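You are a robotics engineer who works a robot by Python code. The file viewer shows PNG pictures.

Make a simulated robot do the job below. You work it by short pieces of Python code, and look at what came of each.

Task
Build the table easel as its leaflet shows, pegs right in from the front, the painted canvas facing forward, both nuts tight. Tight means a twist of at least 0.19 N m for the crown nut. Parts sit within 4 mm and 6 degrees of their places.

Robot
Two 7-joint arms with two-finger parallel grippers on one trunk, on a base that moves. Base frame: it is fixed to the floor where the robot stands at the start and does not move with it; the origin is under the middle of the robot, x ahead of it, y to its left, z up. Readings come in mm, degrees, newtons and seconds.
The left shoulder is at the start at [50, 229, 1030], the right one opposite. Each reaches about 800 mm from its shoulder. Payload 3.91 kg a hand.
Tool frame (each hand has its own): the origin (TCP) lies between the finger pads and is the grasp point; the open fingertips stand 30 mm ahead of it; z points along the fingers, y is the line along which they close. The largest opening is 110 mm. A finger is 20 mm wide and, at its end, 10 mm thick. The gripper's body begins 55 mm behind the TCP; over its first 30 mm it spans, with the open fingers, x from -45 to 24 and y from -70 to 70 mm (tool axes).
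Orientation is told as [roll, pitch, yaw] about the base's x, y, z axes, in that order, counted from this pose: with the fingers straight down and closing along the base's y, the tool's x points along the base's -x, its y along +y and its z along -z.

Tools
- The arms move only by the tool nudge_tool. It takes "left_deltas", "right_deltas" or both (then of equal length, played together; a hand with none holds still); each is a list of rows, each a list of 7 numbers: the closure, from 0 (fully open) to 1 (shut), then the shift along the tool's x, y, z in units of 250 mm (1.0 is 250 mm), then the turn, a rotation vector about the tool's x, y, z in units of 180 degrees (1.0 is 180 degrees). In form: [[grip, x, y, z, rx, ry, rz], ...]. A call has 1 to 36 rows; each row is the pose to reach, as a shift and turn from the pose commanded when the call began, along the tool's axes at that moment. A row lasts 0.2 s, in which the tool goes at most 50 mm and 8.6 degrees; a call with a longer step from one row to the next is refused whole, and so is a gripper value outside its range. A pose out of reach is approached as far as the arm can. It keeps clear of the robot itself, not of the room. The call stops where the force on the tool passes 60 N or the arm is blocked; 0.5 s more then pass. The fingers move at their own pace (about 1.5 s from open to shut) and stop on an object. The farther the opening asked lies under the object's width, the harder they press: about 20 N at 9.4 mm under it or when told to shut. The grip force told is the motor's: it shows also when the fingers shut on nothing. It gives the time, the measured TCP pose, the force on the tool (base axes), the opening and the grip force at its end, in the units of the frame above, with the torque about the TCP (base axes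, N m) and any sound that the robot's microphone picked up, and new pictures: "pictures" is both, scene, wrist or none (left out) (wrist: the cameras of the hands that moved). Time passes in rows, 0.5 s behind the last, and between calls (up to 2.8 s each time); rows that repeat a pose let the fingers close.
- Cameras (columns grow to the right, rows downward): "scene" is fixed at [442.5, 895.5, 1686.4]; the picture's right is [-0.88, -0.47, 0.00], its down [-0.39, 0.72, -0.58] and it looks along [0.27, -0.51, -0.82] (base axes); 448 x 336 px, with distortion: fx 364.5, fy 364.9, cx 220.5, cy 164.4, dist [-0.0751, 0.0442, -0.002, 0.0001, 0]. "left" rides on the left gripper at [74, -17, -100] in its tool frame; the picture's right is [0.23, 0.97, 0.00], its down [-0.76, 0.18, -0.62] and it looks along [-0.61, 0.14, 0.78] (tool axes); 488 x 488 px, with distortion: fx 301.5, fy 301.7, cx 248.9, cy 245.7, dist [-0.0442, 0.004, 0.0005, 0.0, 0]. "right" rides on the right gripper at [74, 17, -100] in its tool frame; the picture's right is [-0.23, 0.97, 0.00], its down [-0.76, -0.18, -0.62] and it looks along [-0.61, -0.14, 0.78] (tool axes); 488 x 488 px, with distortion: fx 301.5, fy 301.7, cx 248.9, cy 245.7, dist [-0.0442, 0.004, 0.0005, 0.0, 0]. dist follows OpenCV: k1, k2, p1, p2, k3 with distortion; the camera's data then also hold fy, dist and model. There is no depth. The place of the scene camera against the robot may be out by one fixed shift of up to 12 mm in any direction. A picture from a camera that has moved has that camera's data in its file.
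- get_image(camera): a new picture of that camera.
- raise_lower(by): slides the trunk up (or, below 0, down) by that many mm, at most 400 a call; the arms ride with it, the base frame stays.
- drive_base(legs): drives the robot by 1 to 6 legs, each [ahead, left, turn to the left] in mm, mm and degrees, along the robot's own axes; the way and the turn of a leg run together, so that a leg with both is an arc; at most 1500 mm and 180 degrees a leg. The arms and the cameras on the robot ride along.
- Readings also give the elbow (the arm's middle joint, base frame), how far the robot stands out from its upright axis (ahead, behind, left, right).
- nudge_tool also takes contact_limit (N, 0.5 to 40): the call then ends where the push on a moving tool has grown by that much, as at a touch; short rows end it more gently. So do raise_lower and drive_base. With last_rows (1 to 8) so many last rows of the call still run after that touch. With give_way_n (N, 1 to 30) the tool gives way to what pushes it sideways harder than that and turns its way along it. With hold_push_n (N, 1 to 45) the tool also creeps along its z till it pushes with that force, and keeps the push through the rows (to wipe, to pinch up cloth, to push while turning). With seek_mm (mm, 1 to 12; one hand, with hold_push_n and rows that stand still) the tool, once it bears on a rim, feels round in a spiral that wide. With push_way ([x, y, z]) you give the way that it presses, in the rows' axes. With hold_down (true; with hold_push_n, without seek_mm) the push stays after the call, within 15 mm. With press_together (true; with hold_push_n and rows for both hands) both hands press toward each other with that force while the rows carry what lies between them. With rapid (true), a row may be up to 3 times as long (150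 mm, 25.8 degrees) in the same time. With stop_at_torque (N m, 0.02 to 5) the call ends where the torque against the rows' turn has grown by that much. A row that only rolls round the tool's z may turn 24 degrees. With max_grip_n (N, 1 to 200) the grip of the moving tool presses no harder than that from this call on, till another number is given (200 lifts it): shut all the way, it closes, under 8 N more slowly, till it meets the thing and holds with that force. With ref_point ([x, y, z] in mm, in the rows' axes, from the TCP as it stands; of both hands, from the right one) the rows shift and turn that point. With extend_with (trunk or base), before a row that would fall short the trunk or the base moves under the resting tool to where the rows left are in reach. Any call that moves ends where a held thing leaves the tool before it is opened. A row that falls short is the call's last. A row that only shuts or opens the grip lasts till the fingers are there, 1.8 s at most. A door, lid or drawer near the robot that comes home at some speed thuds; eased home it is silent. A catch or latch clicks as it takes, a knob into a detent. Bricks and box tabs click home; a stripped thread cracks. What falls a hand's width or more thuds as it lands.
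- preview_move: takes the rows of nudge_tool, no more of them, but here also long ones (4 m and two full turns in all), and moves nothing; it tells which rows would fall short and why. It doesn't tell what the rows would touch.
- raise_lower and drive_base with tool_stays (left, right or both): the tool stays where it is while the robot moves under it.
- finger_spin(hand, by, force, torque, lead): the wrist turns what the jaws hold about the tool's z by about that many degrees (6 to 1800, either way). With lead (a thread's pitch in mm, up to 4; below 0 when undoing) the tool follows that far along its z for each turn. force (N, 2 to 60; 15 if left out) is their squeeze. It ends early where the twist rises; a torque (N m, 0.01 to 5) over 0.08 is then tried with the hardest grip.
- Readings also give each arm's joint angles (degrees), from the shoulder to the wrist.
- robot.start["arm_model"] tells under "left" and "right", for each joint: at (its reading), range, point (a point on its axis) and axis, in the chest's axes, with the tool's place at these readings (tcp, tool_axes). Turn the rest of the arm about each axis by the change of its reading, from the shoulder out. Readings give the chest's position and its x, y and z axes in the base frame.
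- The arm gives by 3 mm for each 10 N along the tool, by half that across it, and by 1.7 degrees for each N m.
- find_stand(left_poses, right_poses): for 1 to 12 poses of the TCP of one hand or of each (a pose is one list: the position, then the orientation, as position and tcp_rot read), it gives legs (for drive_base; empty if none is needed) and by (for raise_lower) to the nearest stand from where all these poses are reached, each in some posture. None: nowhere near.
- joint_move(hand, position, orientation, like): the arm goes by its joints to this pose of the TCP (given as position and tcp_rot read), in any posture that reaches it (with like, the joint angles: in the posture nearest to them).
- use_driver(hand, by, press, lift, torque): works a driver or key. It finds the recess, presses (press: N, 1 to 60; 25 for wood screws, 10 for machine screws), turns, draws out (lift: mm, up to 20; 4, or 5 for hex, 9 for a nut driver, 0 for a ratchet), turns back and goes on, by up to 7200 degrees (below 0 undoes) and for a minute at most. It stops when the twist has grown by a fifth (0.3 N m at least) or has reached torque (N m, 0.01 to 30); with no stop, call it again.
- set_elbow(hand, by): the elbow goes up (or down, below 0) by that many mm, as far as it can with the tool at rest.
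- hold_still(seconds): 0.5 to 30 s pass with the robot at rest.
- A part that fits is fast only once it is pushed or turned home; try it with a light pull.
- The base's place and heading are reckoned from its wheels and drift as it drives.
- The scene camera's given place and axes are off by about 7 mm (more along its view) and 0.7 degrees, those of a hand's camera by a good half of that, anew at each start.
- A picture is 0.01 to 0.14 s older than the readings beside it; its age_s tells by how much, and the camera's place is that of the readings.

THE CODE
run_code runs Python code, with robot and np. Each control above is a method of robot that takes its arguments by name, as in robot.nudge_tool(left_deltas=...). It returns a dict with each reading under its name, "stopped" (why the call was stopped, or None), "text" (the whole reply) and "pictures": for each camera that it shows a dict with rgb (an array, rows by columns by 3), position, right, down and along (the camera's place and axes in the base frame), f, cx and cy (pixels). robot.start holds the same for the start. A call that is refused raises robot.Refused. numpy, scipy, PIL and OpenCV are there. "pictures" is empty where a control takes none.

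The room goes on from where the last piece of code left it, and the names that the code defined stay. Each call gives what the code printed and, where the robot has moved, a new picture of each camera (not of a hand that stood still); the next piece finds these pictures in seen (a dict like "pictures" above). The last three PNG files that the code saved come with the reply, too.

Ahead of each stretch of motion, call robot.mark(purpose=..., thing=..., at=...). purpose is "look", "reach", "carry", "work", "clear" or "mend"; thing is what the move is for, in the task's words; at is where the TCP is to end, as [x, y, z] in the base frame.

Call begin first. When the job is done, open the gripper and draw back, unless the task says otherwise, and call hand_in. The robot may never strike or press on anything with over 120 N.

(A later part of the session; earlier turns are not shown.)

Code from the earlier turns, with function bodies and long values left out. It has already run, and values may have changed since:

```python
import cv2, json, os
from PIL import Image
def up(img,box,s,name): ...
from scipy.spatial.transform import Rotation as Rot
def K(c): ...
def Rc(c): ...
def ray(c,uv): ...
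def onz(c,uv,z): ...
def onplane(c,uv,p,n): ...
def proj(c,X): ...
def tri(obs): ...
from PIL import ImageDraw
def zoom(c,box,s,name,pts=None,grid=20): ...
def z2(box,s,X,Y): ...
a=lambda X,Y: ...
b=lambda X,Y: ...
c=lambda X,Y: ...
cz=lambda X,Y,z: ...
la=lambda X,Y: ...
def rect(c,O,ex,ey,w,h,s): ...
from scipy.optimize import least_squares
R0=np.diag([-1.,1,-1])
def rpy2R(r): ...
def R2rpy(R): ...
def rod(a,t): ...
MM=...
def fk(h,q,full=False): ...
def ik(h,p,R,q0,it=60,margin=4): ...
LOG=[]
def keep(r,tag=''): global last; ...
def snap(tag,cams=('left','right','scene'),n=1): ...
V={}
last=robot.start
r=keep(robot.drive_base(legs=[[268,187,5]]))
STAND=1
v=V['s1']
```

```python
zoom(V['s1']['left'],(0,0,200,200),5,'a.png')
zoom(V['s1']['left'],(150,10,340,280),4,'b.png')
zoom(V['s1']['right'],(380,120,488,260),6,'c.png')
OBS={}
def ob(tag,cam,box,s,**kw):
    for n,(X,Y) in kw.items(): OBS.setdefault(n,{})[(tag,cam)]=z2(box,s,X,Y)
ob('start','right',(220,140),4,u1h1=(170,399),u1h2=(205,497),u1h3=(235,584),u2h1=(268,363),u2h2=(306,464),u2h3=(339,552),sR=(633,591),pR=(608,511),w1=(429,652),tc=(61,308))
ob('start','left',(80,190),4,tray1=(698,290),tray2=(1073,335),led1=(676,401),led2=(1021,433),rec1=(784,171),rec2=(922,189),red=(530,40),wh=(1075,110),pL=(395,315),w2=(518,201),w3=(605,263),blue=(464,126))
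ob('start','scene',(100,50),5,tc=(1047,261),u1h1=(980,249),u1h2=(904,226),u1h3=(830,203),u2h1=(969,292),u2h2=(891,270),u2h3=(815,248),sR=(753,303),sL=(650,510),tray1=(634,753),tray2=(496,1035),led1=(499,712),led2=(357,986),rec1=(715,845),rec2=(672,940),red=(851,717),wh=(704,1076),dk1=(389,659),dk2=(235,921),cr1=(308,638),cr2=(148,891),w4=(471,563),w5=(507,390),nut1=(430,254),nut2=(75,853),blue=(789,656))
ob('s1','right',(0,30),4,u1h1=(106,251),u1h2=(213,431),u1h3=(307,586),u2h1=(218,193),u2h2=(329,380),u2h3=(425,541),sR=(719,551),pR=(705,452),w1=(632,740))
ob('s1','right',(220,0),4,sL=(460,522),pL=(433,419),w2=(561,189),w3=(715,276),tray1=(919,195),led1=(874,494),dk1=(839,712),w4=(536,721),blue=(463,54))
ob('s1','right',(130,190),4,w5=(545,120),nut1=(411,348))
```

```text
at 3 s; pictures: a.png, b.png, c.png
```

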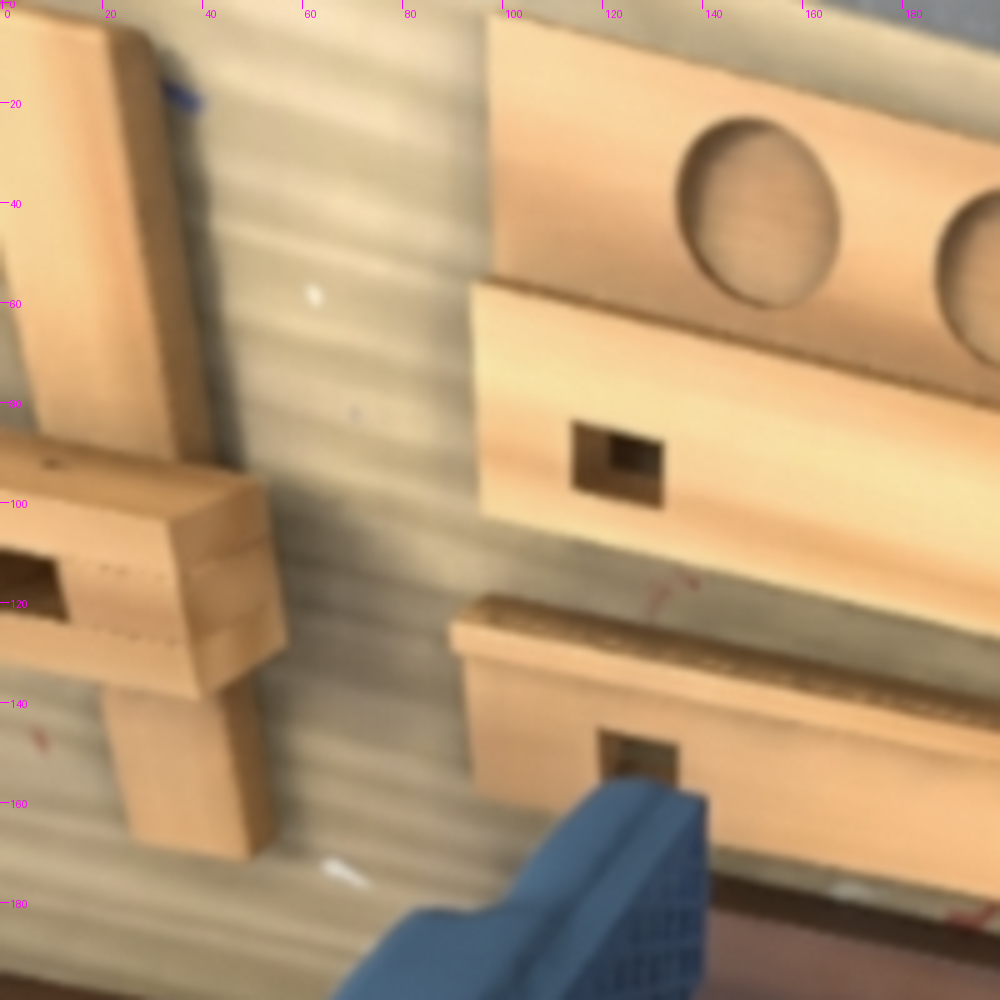

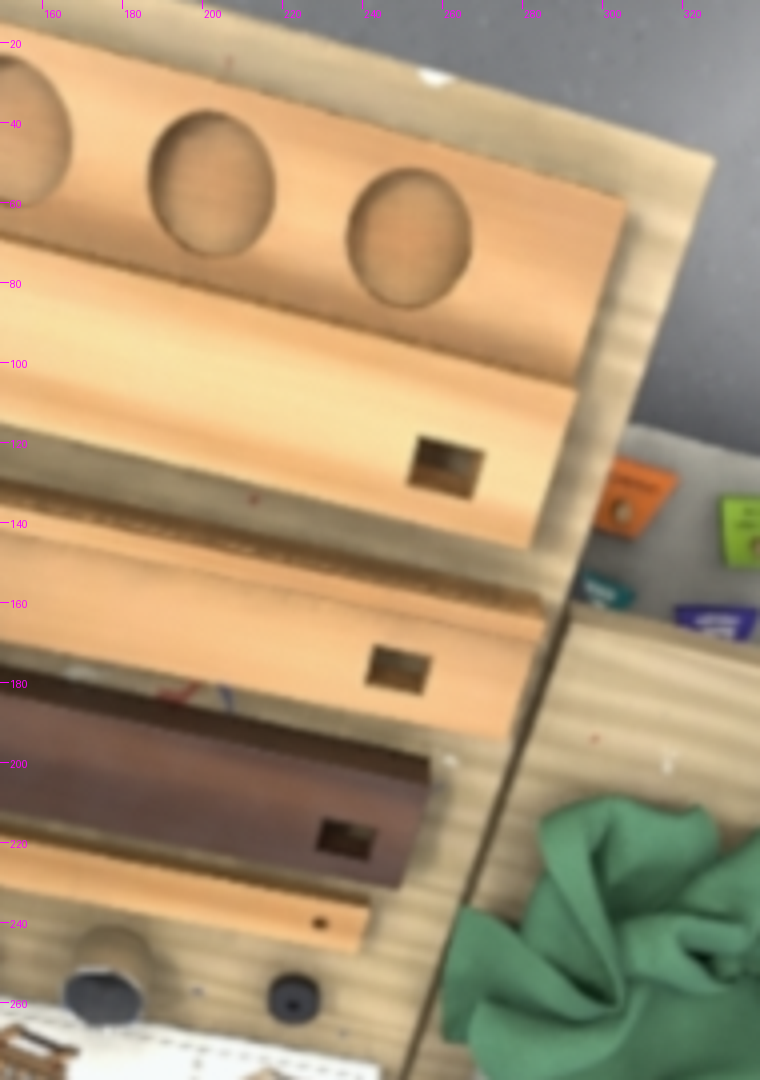

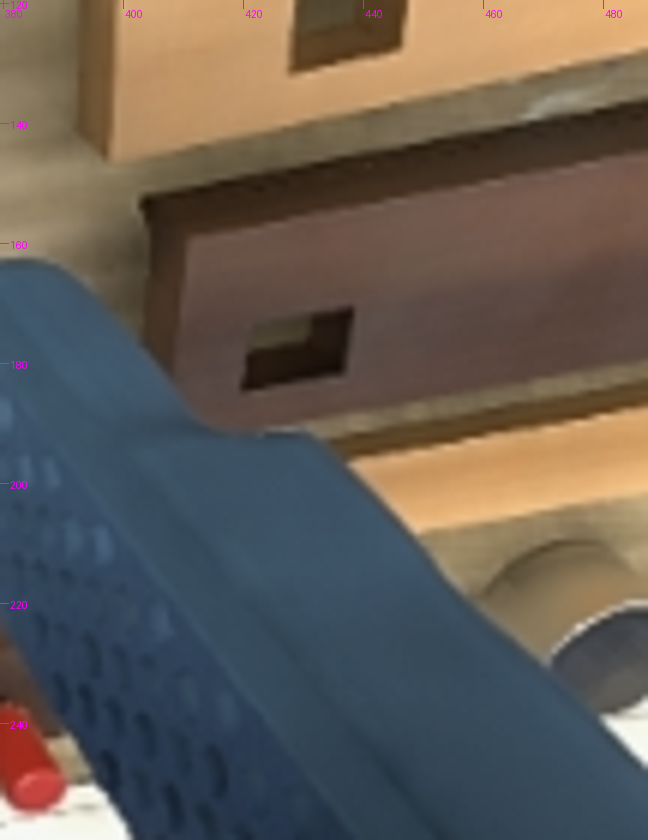

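```python
ob('s1','left',(0,0),5,w2=(314,295),blue=(183,98),pL=(52,464),tray1=(618,465),w4=(343,873),rec1=(759,213))
ob('s1','left',(150,10),4,rec2=(212,183),wh=(434,77),tray2=(446,468),led2=(399,670),dk2=(346,839),cr2=(320,923),nut2=(293,1003))
NOM={}
for h,sg in(('left',1),('right',-1)):
    c=V['s1'][h];Rt=rpy2R(c['rot'])
    print(h,Rt.T@(c['position']-c['tcp']),(Rt.T@Rc(c)).round(3).tolist())
    c=V['start'][h];Rt=rpy2R(c['rot'])
    print(h,Rt.T@(c['position']-c['tcp']),(Rt.T@Rc(c)).round(3).tolist())
    pts=[c['tcp']+Rt@np.array([x,y,30]) for x in(-10,10) for y in(-55,55,-65,65)]
    zoom(c,(90,130,420,280),3,h+'.png',pts=proj(c,pts))
```

```text
left [ 74.6 -19.3 -97.6] [[0.227, -0.762, -0.606], [0.974, 0.176, 0.143], [-0.002, -0.623, 0.782]]
left [  74.3  -18.8 -101. ] [[0.226, -0.761, -0.608], [0.974, 0.175, 0.143], [-0.002, -0.624, 0.781]]
right [  73.2   14.5 -100.5] [[-0.227, -0.762, -0.606], [0.974, -0.179, -0.139], [-0.003, -0.622, 0.783]]
right [ 72.9  18.7 -99.3] [[-0.226, -0.763, -0.606], [0.974, -0.177, -0.141], [0.001, -0.622, 0.783]]
at 3 s; pictures: left.png, right.png
```

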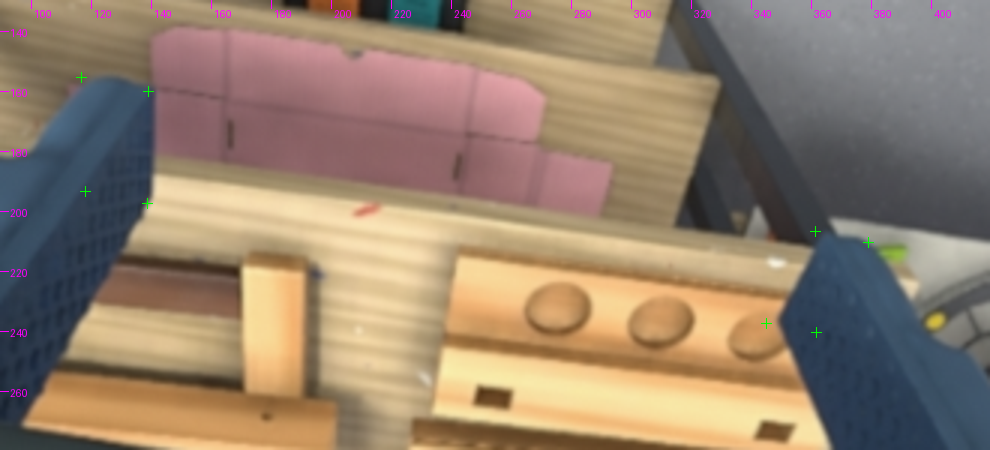

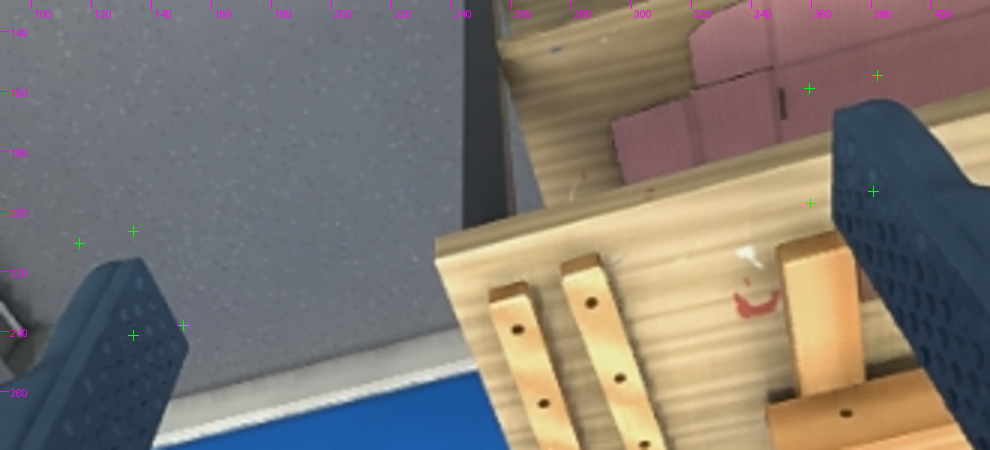

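```python
def tile(items,name,s):
    ims=[]
    for c,box in items:
        zoom(c,box,s,'_t.png',grid=10);ims.append(Image.open('_t.png').copy())
    W=sum(i.width for i in ims);H=max(i.height for i in ims);o=Image.new('RGB',(W,H));x=0
    for i in ims:o.paste(i,(x,0));x+=i.width
    o.save(name);os.remove('_t.png')
tile([(V['start']['right'],(105,205,165,275)),(V['start']['right'],(350,150,410,220))],'a.png',9)
tile([(V['s1']['left'],(100,145,160,215)),(V['s1']['left'],(335,200,395,270))],'b.png',9)
tile([(V['start']['left'],(100,145,160,215)),(V['start']['left'],(335,200,395,270))],'c.png',9)
```

```text
at 3 s; pictures: a.png, b.png, c.png
```

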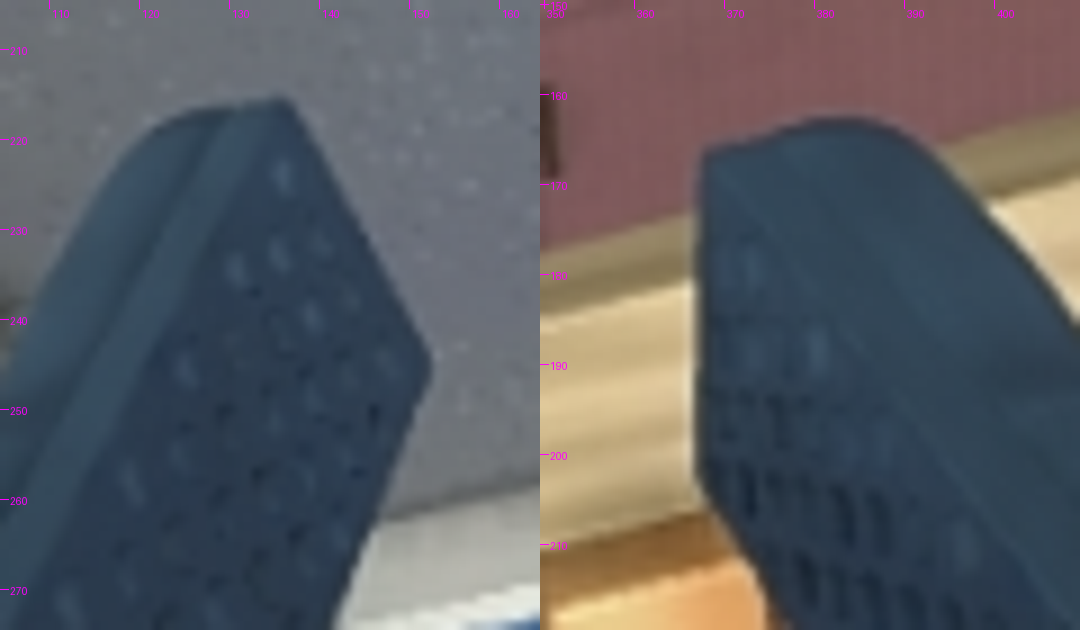

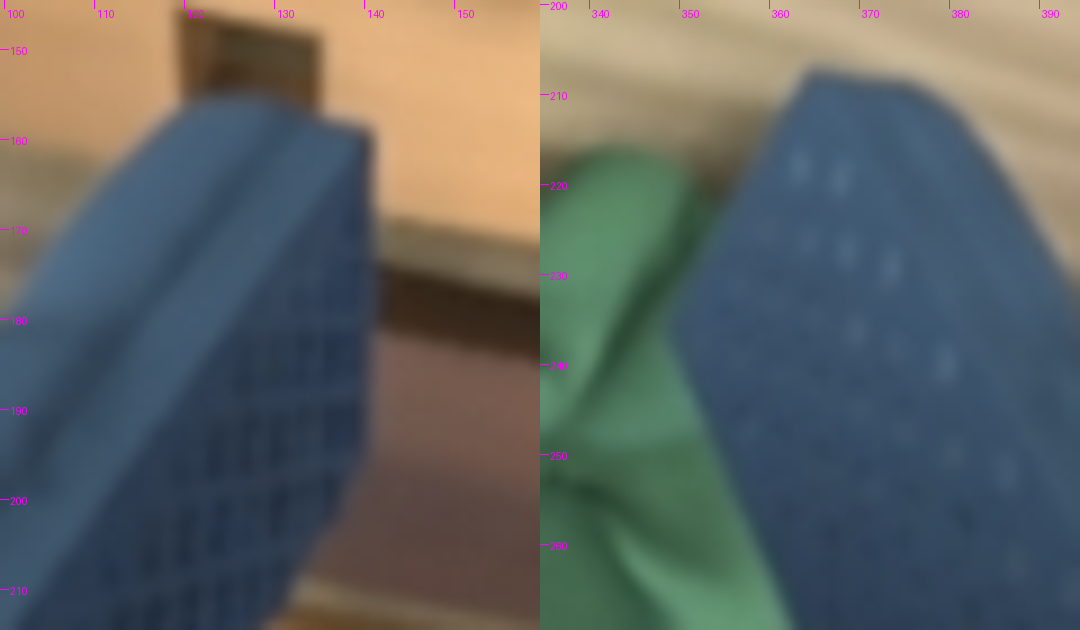

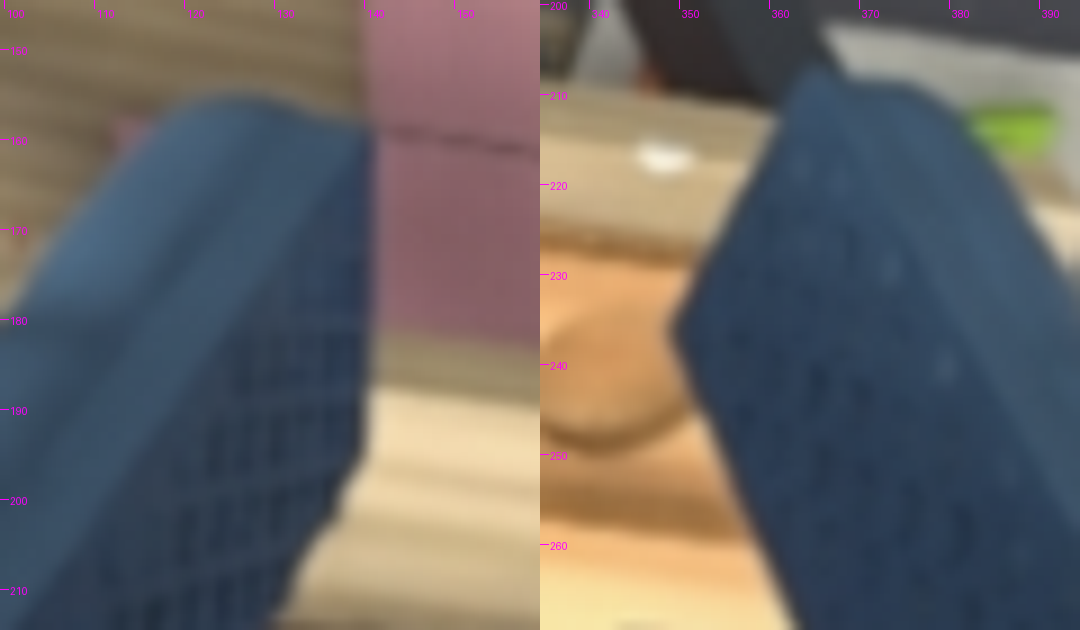

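```python
FING={'right':{(1,-1):(136.4,215.2),(-1,-1):(152.7,244.5),(1,1):(367.5,166.5),(-1,1):(366.6,203)},'left':{(1,-1):(141.2,158.7),(-1,-1):(140.4,195.6),(1,1):(364.5,206.5),(-1,1):(348.5,236.3)}}
def orth(M): u,s,v=np.linalg.svd(M);return u@v
NOM={'left':(np.array([74,-17,-100.]),orth(np.array([[0.226,-0.762,-0.607],[0.974,0.177,0.141],[0,-0.623,0.782]]))),
     'right':(np.array([74,17,-100.]),orth(np.array([[-0.226,-0.762,-0.607],[0.974,-0.177,-0.141],[0,-0.623,0.782]])))}
def toolpose(c):
    if 'T' in c: return c['T']
    p0,Rm=NOM[c['name']];R=orth(rpy2R(c['rot'])+Rc(c)@Rm.T)
    return (c['tcp']+c['position']-R@p0)/2,R
CAL={'left':np.zeros(6),'right':np.zeros(6),'scene':np.zeros(6)};SO={};VO={};REF=1
rv=lambda d:Rot.from_rotvec(np.radians(d)).as_matrix()
def campose(c,cal,so=None,vo=None):
    if c['name']=='scene': return c['position']+cal[:3],rv(cal[3:])@Rc(c)
    p,R=toolpose(c)
    if vo is not None: p=p+vo[:3];R=rv(vo[3:])@R
    if so is not None:
        Q=rv([0,0,so[2]]);o=np.array([740,214,0.]);p=o+Q@(p-o)+np.r_[so[:2],0];R=Q@R
    p0,Rm=NOM[c['name']]
    return p+R@(p0+cal[:3]),R@rv(cal[3:])@Rm
def fproj(c,p,R,X):
    Y=(np.atleast_2d(X)-p)@R;x=Y[:,0]/Y[:,2];y=Y[:,1]/Y[:,2];k1,k2,p1,p2,k3=c['dist'];r2=x*x+y*y;d=1+k1*r2+k2*r2*r2
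    return np.stack([c['f']*(x*d+2*p1*x*y+p2*(r2+2*x*x))+c['cx'],c['fy']*(y*d+p1*(r2+2*y*y)+2*p2*x*y)+c['cy']],1)
def C(tag,cam):
    c=dict(V[tag][cam]);p,R=campose(c,CAL[cam],SO.get(c['stand']),VO.get((tag,cam)))
    c['position']=p;c['right'],c['down'],c['along']=R.T;return c
PT={}
def BA(flat=('w1','w2','w3','w4','w5','red','wh','tc'),extra=None,verbose=True):
    global FG
    names=[n for n in OBS if len(OBS[n])>=2]
    views=sorted({k for n in names for k in OBS[n]});hv=[k for k in views if k[1]!='scene']
    stands=sorted({V[t][c]['stand'] for t,c in hv}-{REF})
    X0=np.array([tri([(C(*k),uv) for k,uv in OBS[n].items()])[0] for n in names])
    idx={k:[i for i,n in enumerate(names) if k in OBS[n]] for k in views}
    uvs={k:np.array([OBS[names[i]][k] for i in idx[k]]) for k in views}
    def un(x):
        cal=dict(left=x[:6],right=x[6:12],scene=x[12:18]);fg=x[18:21];o=21
        so={s:x[o+3*i:o+3*i+3] for i,s in enumerate(stands)};o+=3*len(stands)
        vo={k:x[o+6*i:o+6*i+6] for i,k in enumerate(hv)};o+=6*len(hv)
        return cal,fg,so,vo,x[o:].reshape(-1,3)
    def res(x,show=False):
        cal,fg,so,vo,X=un(x);r=[]
        for k in views:
            c=V[k[0]][k[1]];p,R=campose(c,cal[k[1]],so.get(c['stand']),vo.get(k))
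            e=fproj(c,p,R,X[idx[k]])-uvs[k];r.append(e.ravel()/0.4)
            if show: print(k,'rms %.2f'%np.sqrt((e**2).mean()),[(names[i],ee.round(1).tolist()) for i,ee in zip(idx[k],e) if np.abs(ee).max()>0.8])
        for h in('left','right'):
            p0,Rm=NOM[h];F=np.array([[a*(10+fg[0]),b*(55+fg[1]),30+fg[2]] for a,b in FING[h]])
            e=fproj(V['s1'][h],p0+cal[h][:3],rv(cal[h][3:])@Rm,F)-np.array(list(FING[h].values()));r.append(e.ravel()/0.5)
            if show: print(h,'fing',e.ravel())
            r+= [cal[h][:3]/2.5,cal[h][3:]/0.3]
        r+=[cal['scene'][:3]/8,cal['scene'][3:]/0.6,fg/np.array([1,.7,.7])]
        for s in so.values(): r.append(s/np.array([5,5,.4]))
        for s in vo.values(): r.append(s/np.array([.6,.6,.6,.07,.07,.07]))
        z=np.array([X[names.index(n),2] for n in flat if n in names]);r.append((z-z.mean())/0.5)
        if extra: r.append(np.array(extra(dict(zip(names,X)))))
        return np.concatenate(r)
    x0=np.r_[np.zeros(21+3*len(stands)+6*len(hv)),X0.ravel()]
    s=least_squares(res,x0,loss='soft_l1',f_scale=2)
    cal,FG,so,vo,X=un(s.x);CAL.update(cal);SO.update(so);VO.update(vo);PT.update(zip(names,X))
    if verbose:
        res(s.x,True)
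        for k in cal: print(k,np.round(cal[k],2).tolist())
        print('fg',FG,'so',so)
        for n in names: print(n,PT[n],end='; ')
BA()
```

```text
('s1', 'left') rms 0.09 []
('s1', 'right') rms 0.09 []
('start', 'left') rms 0.17 []
('start', 'right') rms 0.09 []
('start', 'scene') rms 0.18 [('tc', [-0.0, -1.0])]
left fing [-0.1  0.   0.  -0.5  0.1  0.3  0.   0.1]
right fing [ 0.2 -0.3  0.1  0.3 -0.4 -0.1  0.2  0.1]
left [-0.7, -2.54, -1.4, 0.11, 0.0, -0.12]
right [1.14, -1.01, 4.34, -0.34, 0.02, 0.02]
scene [2.73, 5.88, -7.56, 0.01, 0.86, -0.57]
fg [-0.4  0.4 -0.2] so {0: array([-0.4, -3.5, -0.2])}
u1h1 [628.  -32.8 774.7]; u1h2 [682.8 -29.2 774.6]; u1h3 [738.3 -25.7 774.1]; u2h1 [619.8   7.9 774.1]; u2h2 [674.5  15.3 774.5]; u2h3 [729.2  22.5 774.5]; sR [729.  133.9 823.5]; pR [707.8 131.3 798.3]; w1 [825.4  58.5 758.5]; tc [586.3 -66.8 758.3]; tray1 [654.8 442.8 786. ]; tray2 [641.9 622.3 786.6]; led1 [736.9 451.7 778.6]; led2 [720.2 631.3 778.3]; rec1 [591.8 466.5 771.8]; rec2 [587.  528.2 772.5]; red [560.2 348.1 758.5]; wh [541.  584.  758.5]; pL [690.8 310.7 799.5]; w2 [644.8 355.7 758.4]; w3 [673.  402.  758.4]; blue [609.3 327.  759.8]; sL [712.2 313.1 823.9]; dk1 [809.1 453.5 783.2]; dk2 [795.3 632.8 784.2]; cr2 [852.3 636.6 768.8]; w4 [811.4 357.7 758.4]; w5 [860.7 224.1 758.4]; nut1 [962.9 151.9 771.5]; nut2 [901.2 637.3 769.6];
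at 3 s; pictures: none, as the robot has not moved
```

```python
ZT=758.4
def rectv(c,O,ex,ey,xr,yr,s,name=None,grid=10,pts=None):
    # picture right = ex, picture up = ey
    ex=np.array(ex,float);ey=np.array(ey,float)
    im=Image.fromarray(rect(c,np.array(O)+ex*xr[0]+ey*yr[1],ex,-ey,xr[1]-xr[0],yr[1]-yr[0],s));d=ImageDraw.Draw(im)
    for x in range(int(np.ceil(xr[0]/grid))*grid,int(xr[1]),grid):
        X=(x-xr[0])*s;d.line([(X,0),(X,8)],fill=(255,0,255));d.text((X+2,8),str(x),fill=(255,0,255))
        for y in range(int(np.ceil(yr[0]/grid))*grid,int(yr[1]),grid):
            Y=(yr[1]-y)*s;d.rectangle([X-.5,Y-.5,X+.5,Y+.5],fill=(0,255,255))
    for y in range(int(np.ceil(yr[0]/grid))*grid,int(yr[1]),grid):
        Y=(yr[1]-y)*s;d.line([(0,Y),(8,Y)],fill=(255,0,255));d.text((10,Y-4),str(y),fill=(255,0,255))
    if name: im.save(name)
    return im
def vstack(ims,name):
    o=Image.new('RGB',(max(i.width for i in ims),sum(i.height+4 for i in ims)));y=0
    for i in ims:o.paste(i,(0,y));y+=i.height+4
    o.save(name)
def hstack(ims,name):
    o=Image.new('RGB',(sum(i.width+4 for i in ims),max(i.height for i in ims)));x=0
    for i in ims:o.paste(i,(x,0));x+=i.width+4
    o.save(name)
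un=lambda v:np.array(v,float)/np.linalg.norm(v)
Z=np.array([0,0,1.])
ims=[]
for u in('u1','u2'):
    d=PT[u+'h3']-PT[u+'h1'];d[2]=0;d=un(d);print(u,np.degrees(np.arctan2(d[1],d[0])))
    for k in(('s1','right'),('start','scene')):
        ims.append(rectv(C(*k),PT[u+'h1'],d,np.cross(Z,d),(-40,400),(-25,25),3.3,grid=10))
vstack(ims,'a.png')
eY=un((PT['sL']-PT['sR'])*[1,1,0]);eX=np.cross(eY,Z);EC=(PT['sL']+PT['sR'])/2
rectv(C('s1','right'),EC,-eY,eX,(-140,140),(-50,50),5,'b.png')
vstack([rectv(C('start',h),EC-eX*21.5-Z*(EC[2]-ZT),-eY,Z,(-140,140),(-10,80),4) for h in('right','left')],'c.png')
```

```text
u1 3.723782584444347
u2 7.5887353570964375
at 3 s; pictures: a.png, b.png, c.png
```

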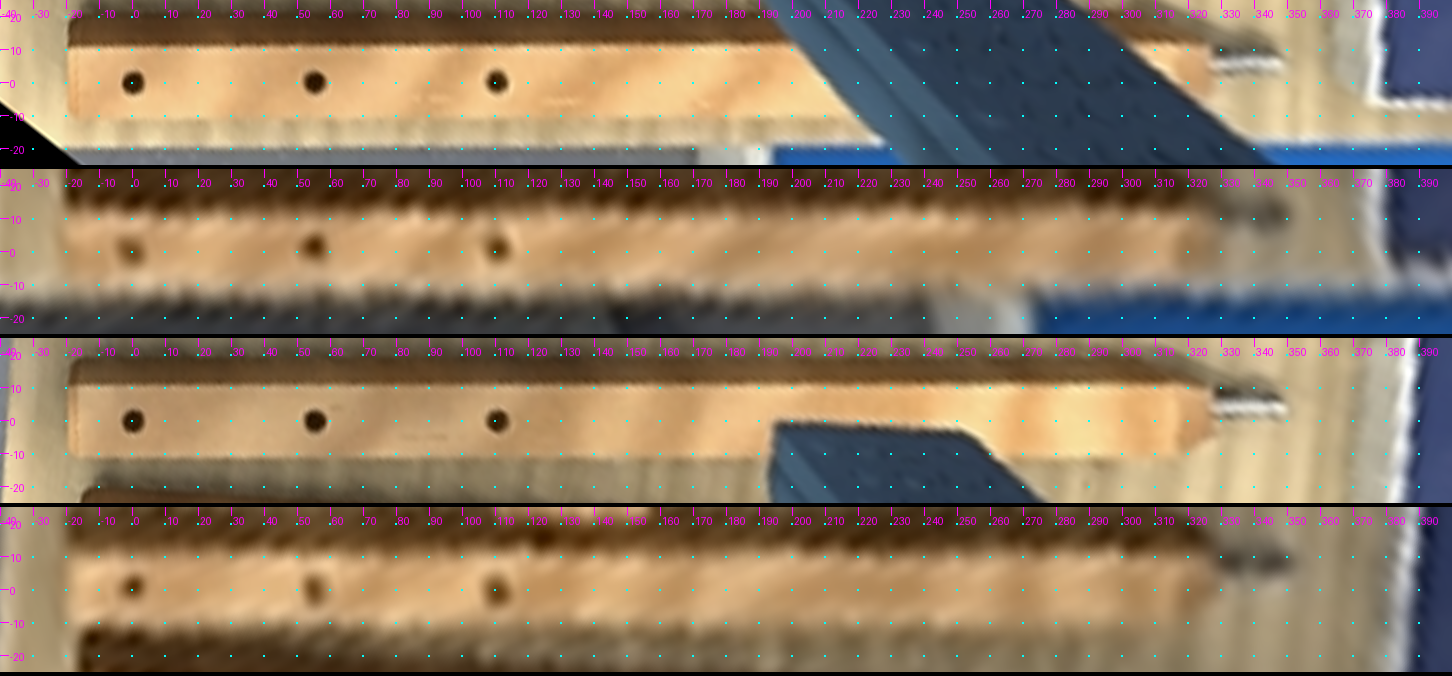

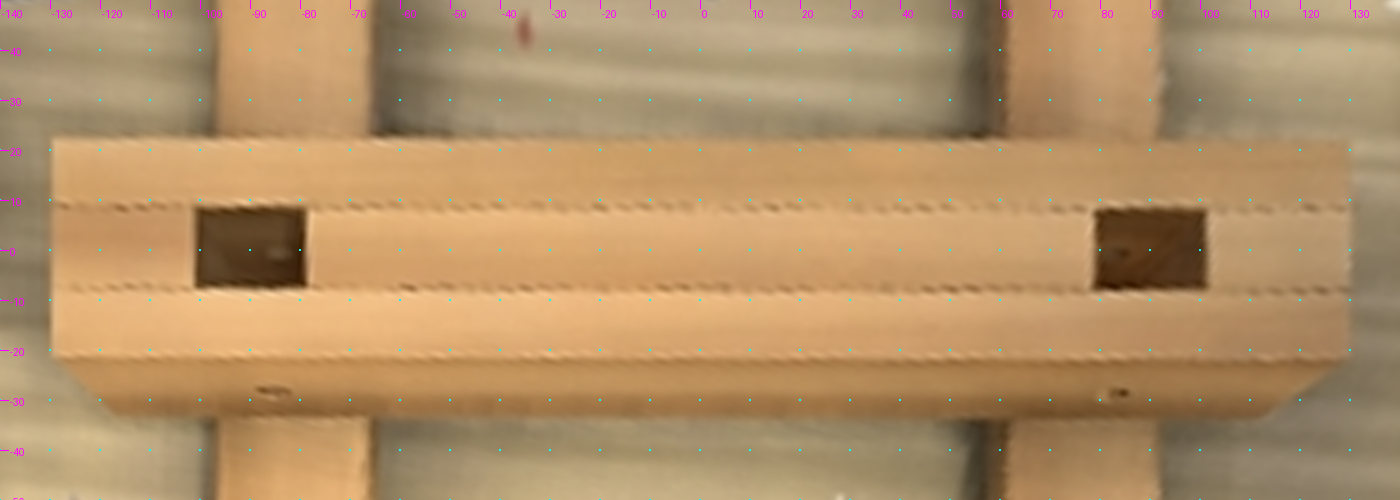

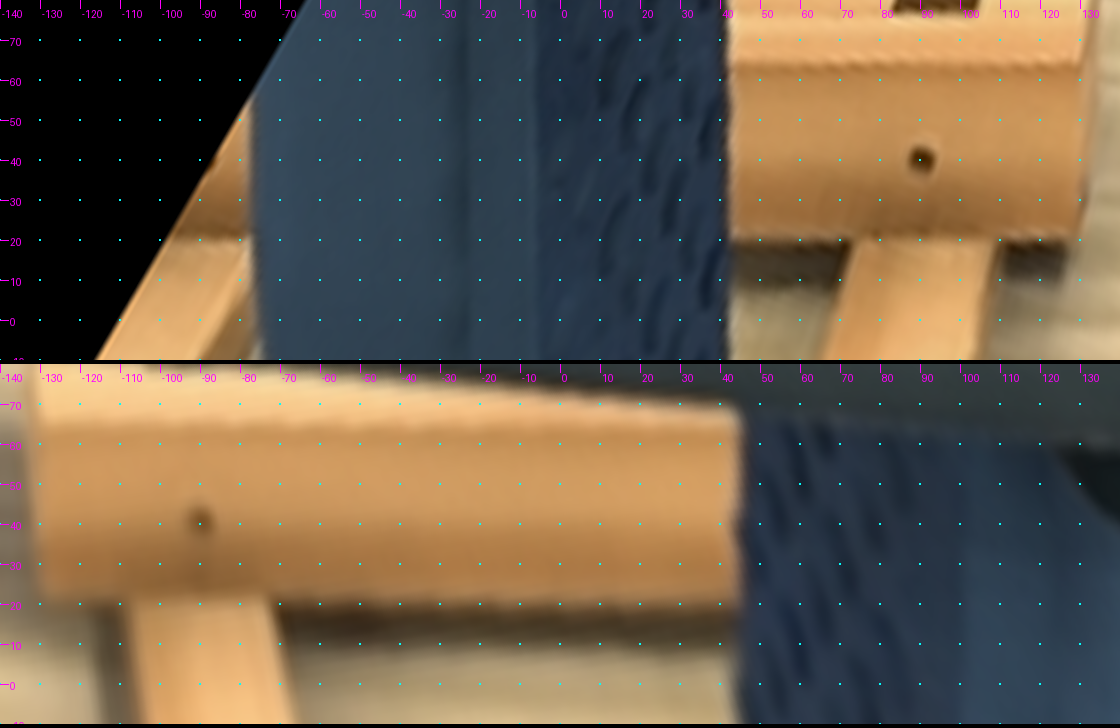

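```python
CMD={};GR={'left':0.,'right':0.}
def meas(h,r=None):
    r=r or last
    return np.array(r[h+'_position'],float),rpy2R(r[h+'_tcp_rot'])
def fkb(h,r=None):
    r=r or last;p,R=fk(h,r[h+'_joint angles']);A=orth(np.array(r['chest axes']).T)
    return np.array(r['chest position'])+A@p,A@R
for h in('left','right'):
    p,R=toolpose(V['s1'][h]);p2,R2=fkb(h);print(h,p,p2,R2rpy(R).round(2),R2rpy(R2).round(2))
    CMD[h]=((2*p+p2)/3,orth(2*R+R2))
gr=lambda w:float(np.clip(1-w/110,0,1))
def frame(z,y):
    z=un(z);y=np.array(y,float);y=un(y-z*(y@z));return np.stack([np.cross(y,z),y,z],1)
def ang(A,B): return np.degrees(np.linalg.norm(Rot.from_matrix(A.T@B).as_rotvec()))
def path(h,wps,start=None,win=1.6,v=46,w=8.0):
    # wps: (p,R,grip,speed)
    p,R=start[:2] if start else CMD[h];g=start[2] if start else GR[h]
    Ps=[np.array(p,float)];Rs=[R];Gs=[g];T=[0]
    for wp in wps:
        wp=list(wp)+[None]*(4-len(wp));p=Ps[-1] if wp[0] is None else np.array(wp[0],float);R=Rs[-1] if wp[1] is None else wp[1];g=Gs[-1] if wp[2] is None else wp[2];sp=wp[3] or 1
        dt=max(np.linalg.norm(p-Ps[-1])/v,ang(R,Rs[-1])/w,1e-3)/sp if sp>0 else -sp
        Ps.append(p);Rs.append(R);Gs.append(g);T.append(T[-1]+dt)
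    from scipy.spatial.transform import Slerp
    sl=Slerp(T,Rot.from_matrix(np.array(Rs)));n=int(np.ceil(T[-1]+win));out=[];Ps=np.array(Ps)
    for i in range(1,n+1):
        t=np.clip(i*(T[-1]+win)/n-np.linspace(0,win,17),0,T[-1])
        out.append((np.array([np.interp(t,T,Ps[:,k]).mean() for k in range(3)]),sl(t).mean().as_matrix(),float(np.interp(t[0],T,Gs))))
    return out
def torows(h,ps):
    p0,R0_=CMD[h]
    return [[float(g)]+(R0_.T@(p-p0)/250).tolist()+(Rot.from_matrix(R0_.T@R).as_rotvec()/np.pi).tolist() for p,R,g in ps]
def pv(**kw):
    a={}
    n=max(len(x) for x in kw.values())
    for h,ps in kw.items():
        ps=list(ps)+[ps[-1]]*(n-len(ps))
        if n>36: ps=[ps[int(round(i))] for i in np.linspace(0,n-1,36)]
        a[h+'_deltas']=torows(h,ps)
    r=robot.preview_move(**a);print(n,'rows:',r['text']);return r
def rep(r,hs=('left','right')):
    print('t',r['t'],'stopped:',r['stopped'])
    for h in hs:
        p,R=meas(h,r);p2,R2=fkb(h,r)
        print(h,'p',p,'rpy',np.array(r[h+'_tcp_rot']),'| -cmd',p-CMD[h][0],np.degrees(Rot.from_matrix(R@CMD[h][1].T).as_rotvec()).round(2).tolist(),'fk-cmd',p2-CMD[h][0],'\n   F',r[h+'_ft_force'],'T',r[h+'_wrist_torque'],'open',r[h+'_opening'],'gf',r[h+'_gripper_force'],'q',r[h+'_joint angles'],'elb',r[h+'_elbow'])
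    known=('left_','right_','t:','trunk travel','robot x','stands out','chest axes')
    for l in r['text'].split('\n'):
        if not l.startswith(known): print('  ',l)
def go(left=None,right=None,k=0.25,show=True,**opt):
    kw={h:ps for h,ps in(('left',left),('right',right)) if ps};n=max(len(x) for x in kw.values())
    kw={h:list(ps)+[ps[-1]]*(n-len(ps)) for h,ps in kw.items()}
    for i in range(0,n,36):
        r=keep(robot.nudge_tool(**{h+'_deltas':torows(h,ps[i:i+36]) for h,ps in kw.items()},**opt));LOG.append(r)
        for h,ps in kw.items():
            p,R,g=ps[i:i+36][-1];CMD[h]=(p,R);GR[h]=g
        if r['stopped']: break
    if show: rep(r,kw)
    for h in kw:
        p,R=meas(h);p2,R2=fkb(h);p=(p+p2)/2;R=orth(R+R2);pc,Rcm=CMD[h]
        kk=1 if (r['stopped'] or 'hold_push_n' in opt or 'give_way_n' in opt) else k
        CMD[h]=(pc+kk*(p-pc),orth((1-kk)*Rcm+kk*R))
    return r
def upr(u,s=125):
    d=PT[u+'h3']-PT[u+'h1'];d[2]=0;d=un(d);p=PT[u+'h1']+d*(s-20);p[2]=ZT+32.5
    return p,frame(-Z,np.cross(Z,d))
RH=frame(eX,eY)
pg,Rg=upr('u2');print(pg,R2rpy(Rg))
pi=PT['sR']-eX*24.5;pi[2]=823.6+125
pv(right=path('right',[(pg+Z*70,Rg,gr(38)),(pg,),(pg+Z*50,),(pi+Z*25,RH),(pi-Z*45,),(pi-Z*45-eX*60,)]))
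pi=PT['sL']-eX*24.5;pi[2]=823.6+125
pg,Rg=upr('u1')
pv(right=path('right',[(pg+Z*70,Rg,gr(38)),(pg,),(pg+Z*50,),(pg+Z*200-eX*100,RH),(pi+Z*25-eX*70,RH),(pi+Z*25,RH),(pi-Z*45,),(pi-Z*45-eX*60,)]))
```

```text
left [ 600.1  595.1 1095.6] [ 599.   596.4 1095. ] [-0.   0.   4.7] [-0.  -0.   4.7]
right [ 672.1  224.5 1059.8] [ 670.3  224.7 1059.1] [-0.  -0.1  4.6] [0.1 0.  4.6]
[723.9  21.8 790.9] [0.  0.  7.6]
25 rows: right hand would fall short: row 24, 25 (row 24: joint 3, 6 at its end (1 is at the shoulder); short by 6.0 mm and 0.0 degrees; another posture of the arm reaches the last pose; with extend_with the robot looks for a place from which the rows are in reach)
35 rows: right hand would fall short: row 17, 18, 19, 20, 21, 22, 23, 24, 25, 26, 27, 28, 29, 30, 31, 32, 33, 34, 35 (row 17: joint 4 at its end (1 is at the shoulder); short by 9.0 mm and 4.0 degrees; another posture of the arm reaches the last pose; with extend_with the robot looks for a place from which the rows are in reach)
at 3 s; pictures: scene
```

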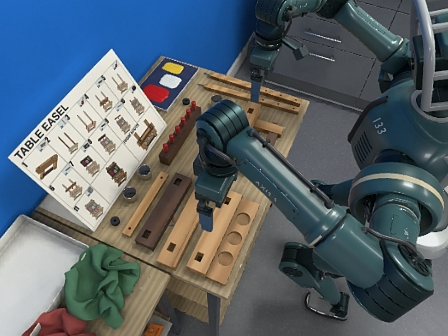

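```python
def chest(r=None):
    r=r or last;return np.array(r['chest position'],float),orth(np.array(r['chest axes']).T)
def stand(x,y,hd,z=1030): return np.array([x,y,z],float),rv([0,0,hd])
Ry=lambda t:rod(np.array([0,1.,0]),t)
wrap=lambda a:(a+180)%360-180
SW=np.arange(-180,180,5.)
def allik(h,p,R,ch=None):
    o,A=ch or chest();p=A.T@(p-o);R=A.T@R;sg=1 if h=='left' else -1
    S_=np.array([50,229.*sg,0]);W=p-190*R[:,2];v=W-S_;d=np.linalg.norm(v)
    a=np.array([20,0,-310.]);b=np.array([-20,0,-300.]);la,lb=np.linalg.norm(a),np.linalg.norm(b)
    c=(d*d-la*la-lb*lb)/(2*la*lb)
    if abs(c)>1: return None
    q4=np.arccos(c)+np.arctan(20/310)+np.arctan(20/300)
    R4=Ry(-q4);u=un(a+R4@b);n=v/d
    F0=np.stack([u,[0,1,0],np.cross(u,[0,1,0])],1)
    e0=a-u*(a@u);s0=np.sign(e0@F0[:,2])
    dn=un(-Z+n*n[2]);out=np.cross(n,dn)*(-sg)   # swivel 0: elbow down; +90: outwards
    e=np.cos(np.radians(SW))[:,None]*dn+np.sin(np.radians(SW))[:,None]*out
    f2=e*s0;f1=np.cross(f2,n);R3=np.stack([np.tile(n,(len(SW),1)),f1,f2],2)@F0.T
    E=Rot.from_matrix(R3).as_euler('YXZ',degrees=True)
    Rw=np.transpose(R3@R4,(0,2,1))@R@R0.T
    Ew=Rot.from_matrix(Rw).as_euler('ZYZ',degrees=True)
    Q=[]
    for s in(E,np.c_[E[:,0]+180,180-E[:,1],E[:,2]+180]):
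        for w in(np.c_[Ew[:,0]+180,-Ew[:,1],Ew[:,2]+180],Ew):
            Q.append(wrap(np.c_[-s[:,0],sg*s[:,1],sg*s[:,2],np.full(len(SW),np.degrees(q4)),sg*w[:,0],-w[:,1],sg*w[:,2]]))
    Q=np.array(Q);lo,hi=MM[h]['rng'].T
    mg=np.minimum(Q-lo,hi-Q).min(2);el=o+(S_+R3@a)@A.T
    return Q,mg,el
def rngs(m):
    out=[];i=0
    while i<len(m):
        if m[i]:
            j=i
            while j+1<len(m) and m[j+1]: j+=1
            out.append((int(SW[i]),int(SW[j])));i=j
        i+=1
    return out
def feas(h,p,R,ch=None,lab='',mm=3,sw=None):
    s=allik(h,np.array(p,float),R,ch)
    if s is None: print(lab,'out of reach');return
    Q,mg,el=s;ok=(SW>=-30)
    t=lab+' q4=%d '%Q[0,0,3]
    for b in range(4):
        m=(mg[b]>mm)&ok
        if m.any():
            i=np.argmax(np.where(m,np.minimum(mg[b],25)-np.abs(SW-(sw if sw is not None else 60))*0.05,-99));t+=' | b%d %s sw%d q%s el%s'%(b,rngs(m),SW[i],Q[b,i].round().astype(int).tolist(),el[i].round().astype(int).tolist())
    print(t)
def cur(h):
    Q,mg,el=allik(h,*fkb(h));e=np.abs(Q-np.array(last[h+'_joint angles'])).max(2);b,i=np.unravel_index(e.argmin(),e.shape);print(h,'branch',b,'swivel',SW[i],'err',e.min().round(1))
import warnings;warnings.filterwarnings('ignore')
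cur('left');cur('right')
RHu=frame(eX,-eY)
for u in('u2','u1'):
    pg,Rg=upr(u);feas('right',pg,Rg,lab=u);feas('right',pg,Rg@rv([0,0,180]),lab=u+' flip')
for s in('sR','sL'):
    pi=PT[s]-eX*24.5;pi[2]=823.6+125
    for dp in(Z*25,-Z*45,-Z*45-eX*50):
        feas('right',pi+dp,RH,lab=s)
    feas('right',pi,RHu,lab=s+' camup')
```

```text
left branch 3 swivel -110.0 err 0.9
right branch 0 swivel -90.0 err 1.7
u2 q4=104 
u2 flip q4=104 
u1 q4=102 
u1 flip q4=102 
sR q4=139  | b0 [(-30, 5)] sw5 q[5, -9, -30, 140, 145, 61, -167] el[364, 31, 727] | b1 [(-30, 15)] sw15 q[1, -17, -28, 140, -33, -56, 4] el[337, 70, 735]
sR q4=134  | b0 [(-30, 15)] sw10 q[-7, -6, -28, 135, 140, 44, -159] el[299, 11, 722] | b1 [(-30, 25)] sw15 q[-9, -10, -27, 135, -38, -42, 15] el[287, 31, 727]
sR q4=142 
sR camup q4=138  | b0 [(-30, 20)] sw15 q[-3, -14, -27, 139, 146, 51, 8] el[317, 55, 730] | b1 [(-30, 10)] sw5 q[1, -6, -30, 139, -37, -56, -163] el[344, 15, 722]
sL q4=112  | b0 [(-30, -5)] sw-30 q[37, -9, -65, 113, 130, 90, -130] el[506, 53, 792] | b1 [(-30, -5)] sw-30 q[37, -9, -65, 113, -50, -90, 50] el[506, 53, 792]
sL q4=108  | b0 [(-30, 10)] sw-30 q[32, -4, -70, 109, 126, 85, -120] el[487, 24, 770] | b1 [(-30, 10)] sw-30 q[32, -4, -70, 109, -54, -85, 60] el[487, 24, 770]
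sL q4=114  | b0 [(-30, 15)] sw-30 q[30, -4, -77, 114, 122, 92, -121] el[476, 24, 764] | b1 [(-30, 15)] sw-30 q[30, -4, -77, 114, -58, -92, 59] el[476, 24, 764]
sL camup q4=111  | b0 [(-30, 0)] sw-30 q[35, -7, -67, 111, 129, 88, 54] el[499, 42, 783] | b1 [(-30, 0)] sw-30 q[35, -7, -67, 111, -51, -88, -126] el[499, 42, 783]
at 3 s; pictures: none, as the robot has not moved
```

```python
import inspect
SW=np.arange(-180,180,5.)
_allik=allik
def allik(h,p,R,ch=None):
    s=_allik(h,p,R,ch)
    if s is None: return None
    i=(-np.arange(len(SW)))%len(SW)
    return s[0][:,i],s[1][:,i],s[2][i]
cur('left');cur('right')
for u in('u2','u1'):
    pg,Rg=upr(u);feas('right',pg,Rg,lab=u);feas('right',pg,Rg@rv([0,0,180]),lab=u+' flip')
for s in('sR','sL'):
    pi=PT[s]-eX*24.5;pi[2]=823.6+125
    for dp in(Z*25,-Z*45,-Z*45-eX*50):
        feas('right',pi+dp,RH,lab=s)
    feas('right',pi,RHu,lab=s+' camup')
```

```text
left branch 3 swivel 110.0 err 0.9
right branch 0 swivel 90.0 err 1.7
u2 q4=104  | b0 [(60, 130)] sw85 q[78, 48, -83, 104, -98, 90, -127] el[558, -229, 984] | b1 [(60, 130)] sw85 q[78, 48, -83, 104, 82, -90, 53] el[558, -229, 984] | b2 [(125, 125)] sw125 q[-63, 143, 44, 104, -73, 58, -130] el[570, -187, 1134] | b3 [(125, 125)] sw125 q[-63, 143, 44, 104, 107, -58, 50] el[570, -187, 1134]
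u2 flip q4=104  | b0 [(60, 130)] sw85 q[78, 48, -83, 104, -98, 90, 53] el[558, -229, 984] | b1 [(60, 130)] sw85 q[78, 48, -83, 104, 82, -90, -127] el[558, -229, 984] | b2 [(125, 125)] sw125 q[-63, 143, 44, 104, -73, 58, 50] el[570, -187, 1134] | b3 [(125, 125)] sw125 q[-63, 143, 44, 104, 107, -58, -130] el[570, -187, 1134]
u1 q4=102  | b0 [(60, 125)] sw85 q[76, 54, -81, 103, -98, 90, -131] el[536, -253, 985] | b1 [(60, 125)] sw85 q[76, 54, -81, 103, 82, -90, 49] el[536, -253, 985] | b2 [(125, 135)] sw130 q[-57, 141, 35, 103, -69, 55, -135] el[554, -201, 1148] | b3 [(125, 135)] sw130 q[-57, 141, 35, 103, 111, -55, 45] el[554, -201, 1148]
u1 flip q4=102  | b0 [(60, 125)] sw85 q[76, 54, -81, 103, -98, 90, 49] el[536, -253, 985] | b1 [(60, 125)] sw85 q[76, 54, -81, 103, 82, -90, -131] el[536, -253, 985] | b2 [(125, 135)] sw130 q[-57, 141, 35, 103, -69, 55, 45] el[554, -201, 1148] | b3 [(125, 135)] sw130 q[-57, 141, 35, 103, 111, -55, -135] el[554, -201, 1148]
sR q4=139  | b0 [(-5, 70), (150, 150)] sw60 q[51, 32, -68, 140, 155, 95, -113] el[549, -163, 862] | b1 [(-15, 150)] sw60 q[51, 32, -68, 140, -25, -95, 67] el[549, -163, 862]
sR q4=134  | b0 [(-15, 95)] sw60 q[43, 36, -75, 135, 143, 89, -105] el[519, -180, 840] | b1 [(-25, 135)] sw60 q[43, 36, -75, 135, -37, -89, 75] el[519, -180, 840]
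sR q4=142 
sR camup q4=138  | b0 [(-20, 80)] sw60 q[48, 34, -71, 139, 150, 93, 70] el[538, -170, 853] | b1 [(-10, 145)] sw60 q[48, 34, -71, 139, -30, -93, -110] el[538, -170, 853]
sL q4=112  | b0 [(5, 70), (120, 150)] sw40 q[45, -6, -70, 113, 136, 96, -124] el[539, 40, 816] | b1 [(5, 75), (115, 150)] sw40 q[45, -6, -70, 113, -44, -96, 56] el[539, 40, 816]
sL q4=108  | b0 [(-10, 80), (125, 135)] sw40 q[39, -2, -76, 109, 131, 92, -115] el[520, 14, 793] | b1 [(-10, 85), (120, 135)] sw40 q[39, -2, -76, 109, -49, -92, 65] el[520, 14, 793]
sL q4=114  | b0 [(-15, 60)] sw35 q[34, -3, -79, 114, 124, 96, -119] el[494, 21, 775] | b1 [(-15, 60)] sw35 q[34, -3, -79, 114, -56, -96, 61] el[494, 21, 775]
sL camup q4=111  | b0 [(0, 75), (120, 145)] sw40 q[43, -5, -72, 111, 134, 94, 59] el[532, 30, 807] | b1 [(0, 80), (120, 145)] sw40 q[43, -5, -72, 111, -46, -94, -121] el[532, 30, 807]
at 3 s; pictures: none, as the robot has not moved
```

```python
def upplan(u,s,th,sg=125):
    d=PT[u+'h3']-PT[u+'h1'];d[2]=0;d=un(d);n=np.cross(Z,d);t=np.radians(th)
    Rg=frame(-Z*np.cos(t)-d*np.sin(t),n)
    hz=30*np.cos(t)+10*abs(np.sin(t))+2.5
    pg=PT[u+'h1']+d*(sg-20);pg[2]=ZT+hz
    Ug=np.stack([-Z,n,d],1);bg=PT[u+'h1']-d*20;bg[2]=ZT+8   # upright frame: x back, y left, z up; origin at foot
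    Rh=Rg.T@Ug;ph=Rg.T@(bg-pg)
    Ri=np.stack([eX,eY,Z],1)@Rh.T;b=PT[s].copy();b[2]=823.6
    return pg,Rg,b-Ri@ph,Ri,ph,Rh
def coarse(h,keys,dz=0):
    return robot.preview_move(**{h+'_deltas':torows(h,[(p-Z*dz,R,0.5) for p,R in keys])})['text']
for th in(0,15,25):
  for dz in(0,100,180):
    keys=[]
    for u,s in(('u2','sL'),('u1','sR')):
        pg,Rg,pi,Ri,ph,Rh=upplan(u,s,th)
        keys+=[(pg+Z*70,Rg),(pg,Rg),(pg+Z*50,Rg),(pi+Z*25,Ri),(pi-Z*45,Ri),(pi-Z*45-Ri[:,2]*50,Ri)]
    print(th,dz,coarse('right',keys,dz)[:170])
```

```text
0 0 right hand would fall short: row 11, 12 (row 11: joint 3, 5 at its end (1 is at the shoulder); short by 12.0 mm and 0.0 degrees; another posture of the arm reaches the la
0 100 right hand would fall short: row 6, 10, 11, 12 (row 6: joint 2, 6 at its end (1 is at the shoulder); short by 16.0 mm and 0.0 degrees; another posture of the arm reaches 
0 180 right hand would fall short: row 5, 6, 10, 11, 12 (row 5: joint 2, 5 at its end (1 is at the shoulder); short by 32.0 mm and 0.0 degrees; another posture of the arm reach
15 0 right hand would fall short: row 12 (row 12: joint 4 at its end (1 is at the shoulder); short by 17.0 mm and 0.0 degrees; the last pose is in reach with the trunk moved b
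15 100 right hand would fall short: row 11 (row 11: joint 3, 5 at its end (1 is at the shoulder); short by 32.0 mm and 0.0 degrees; another posture of the arm reaches the last p
15 180 right hand would fall short: row 10, 11, 12 (row 10: joint 3, 5 at its end (1 is at the shoulder); short by 36.0 mm and 17.0 degrees; another posture of the arm reaches t
25 0 right hand would fall short: row 12 (row 12: joint 4 at its end (1 is at the shoulder); short by 13.0 mm and 0.0 degrees; the last pose is in reach with the trunk moved b
25 100 every row is in reach
25 180 right hand would fall short: row 11, 12 (row 11: joint 3, 5 at its end (1 is at the shoulder); short by 48.0 mm and 1.0 degrees; another posture of the arm reaches the la
at 3 s; pictures: scene
```

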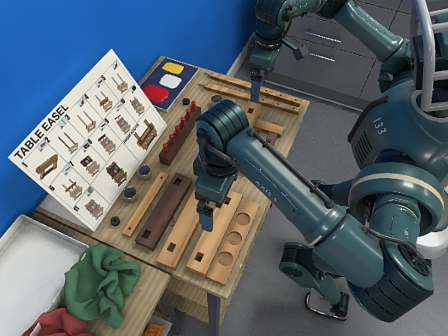

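```python
keys=[]
for u,s in(('u2','sL'),('u1','sR')):
    pg,Rg,pi,Ri,ph,Rh=upplan(u,s,20,130)
    keys+=[(pg+Z*70,Rg),(pg,Rg),(pg+Z*50,Rg),(pi+Z*25,Ri),(pi-Z*45,Ri),(pi-Z*45-Ri[:,2]*26,Ri)]
print(coarse('right',keys))
pg,Rg,pi,Ri,ph,Rh=upplan('u2','sL',20,130);print(pg,R2rpy(Rg),pi,R2rpy(Ri),ph)
robot.mark(purpose='reach',thing='first upright',at=pg.tolist())
r=go(right=path('right',[(pg+Z*110+np.array([-10,30,0]),Rg,gr(40)),(pg+Z*55,)]))
cur('right')
v=snap('u2h',('right',),n=3)
c=C('u2h','right');zoom(c,(0,0,488,340),2.5,'a.png',pts=proj(c,[PT[n] for n in('u2h1','u2h2','u2h3','u1h1','u1h2','u1h3','sR','pR','w1')]))
```

```text
every row is in reach
[728.9  22.4 792.5] [ 0.  20.   7.6] [686.2 310.6 953.6] [ -0.  -70.    5.4] [113.2  -0.   69. ]
t 4.7 stopped: None
right p [730.7  21.2 849.7] rpy [ 0.1 19.8  7.9] | -cmd [ 1.8 -1.2  2.2] [0.12, -0.19, 0.28] fk-cmd [ 1.7 -1.   0.6] 
   F [0.3, 0.7, 0.7] T [0.03, 0.0, 0.03] open 40.6 gf 0.1 q [92.7, 39.5, -95.0, 86.2, -73.9, 101.1, -135.6] elb [589.2, -189.8, 1043.1]
   right joints allow a turn about the tool's z of: [320.0, -30.0]
   chest position: [257.2, 194.3, 1032.4]
right branch 0 swivel 95.0 err 1.5
at 5 s; pictures: scene, right, a.png
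```

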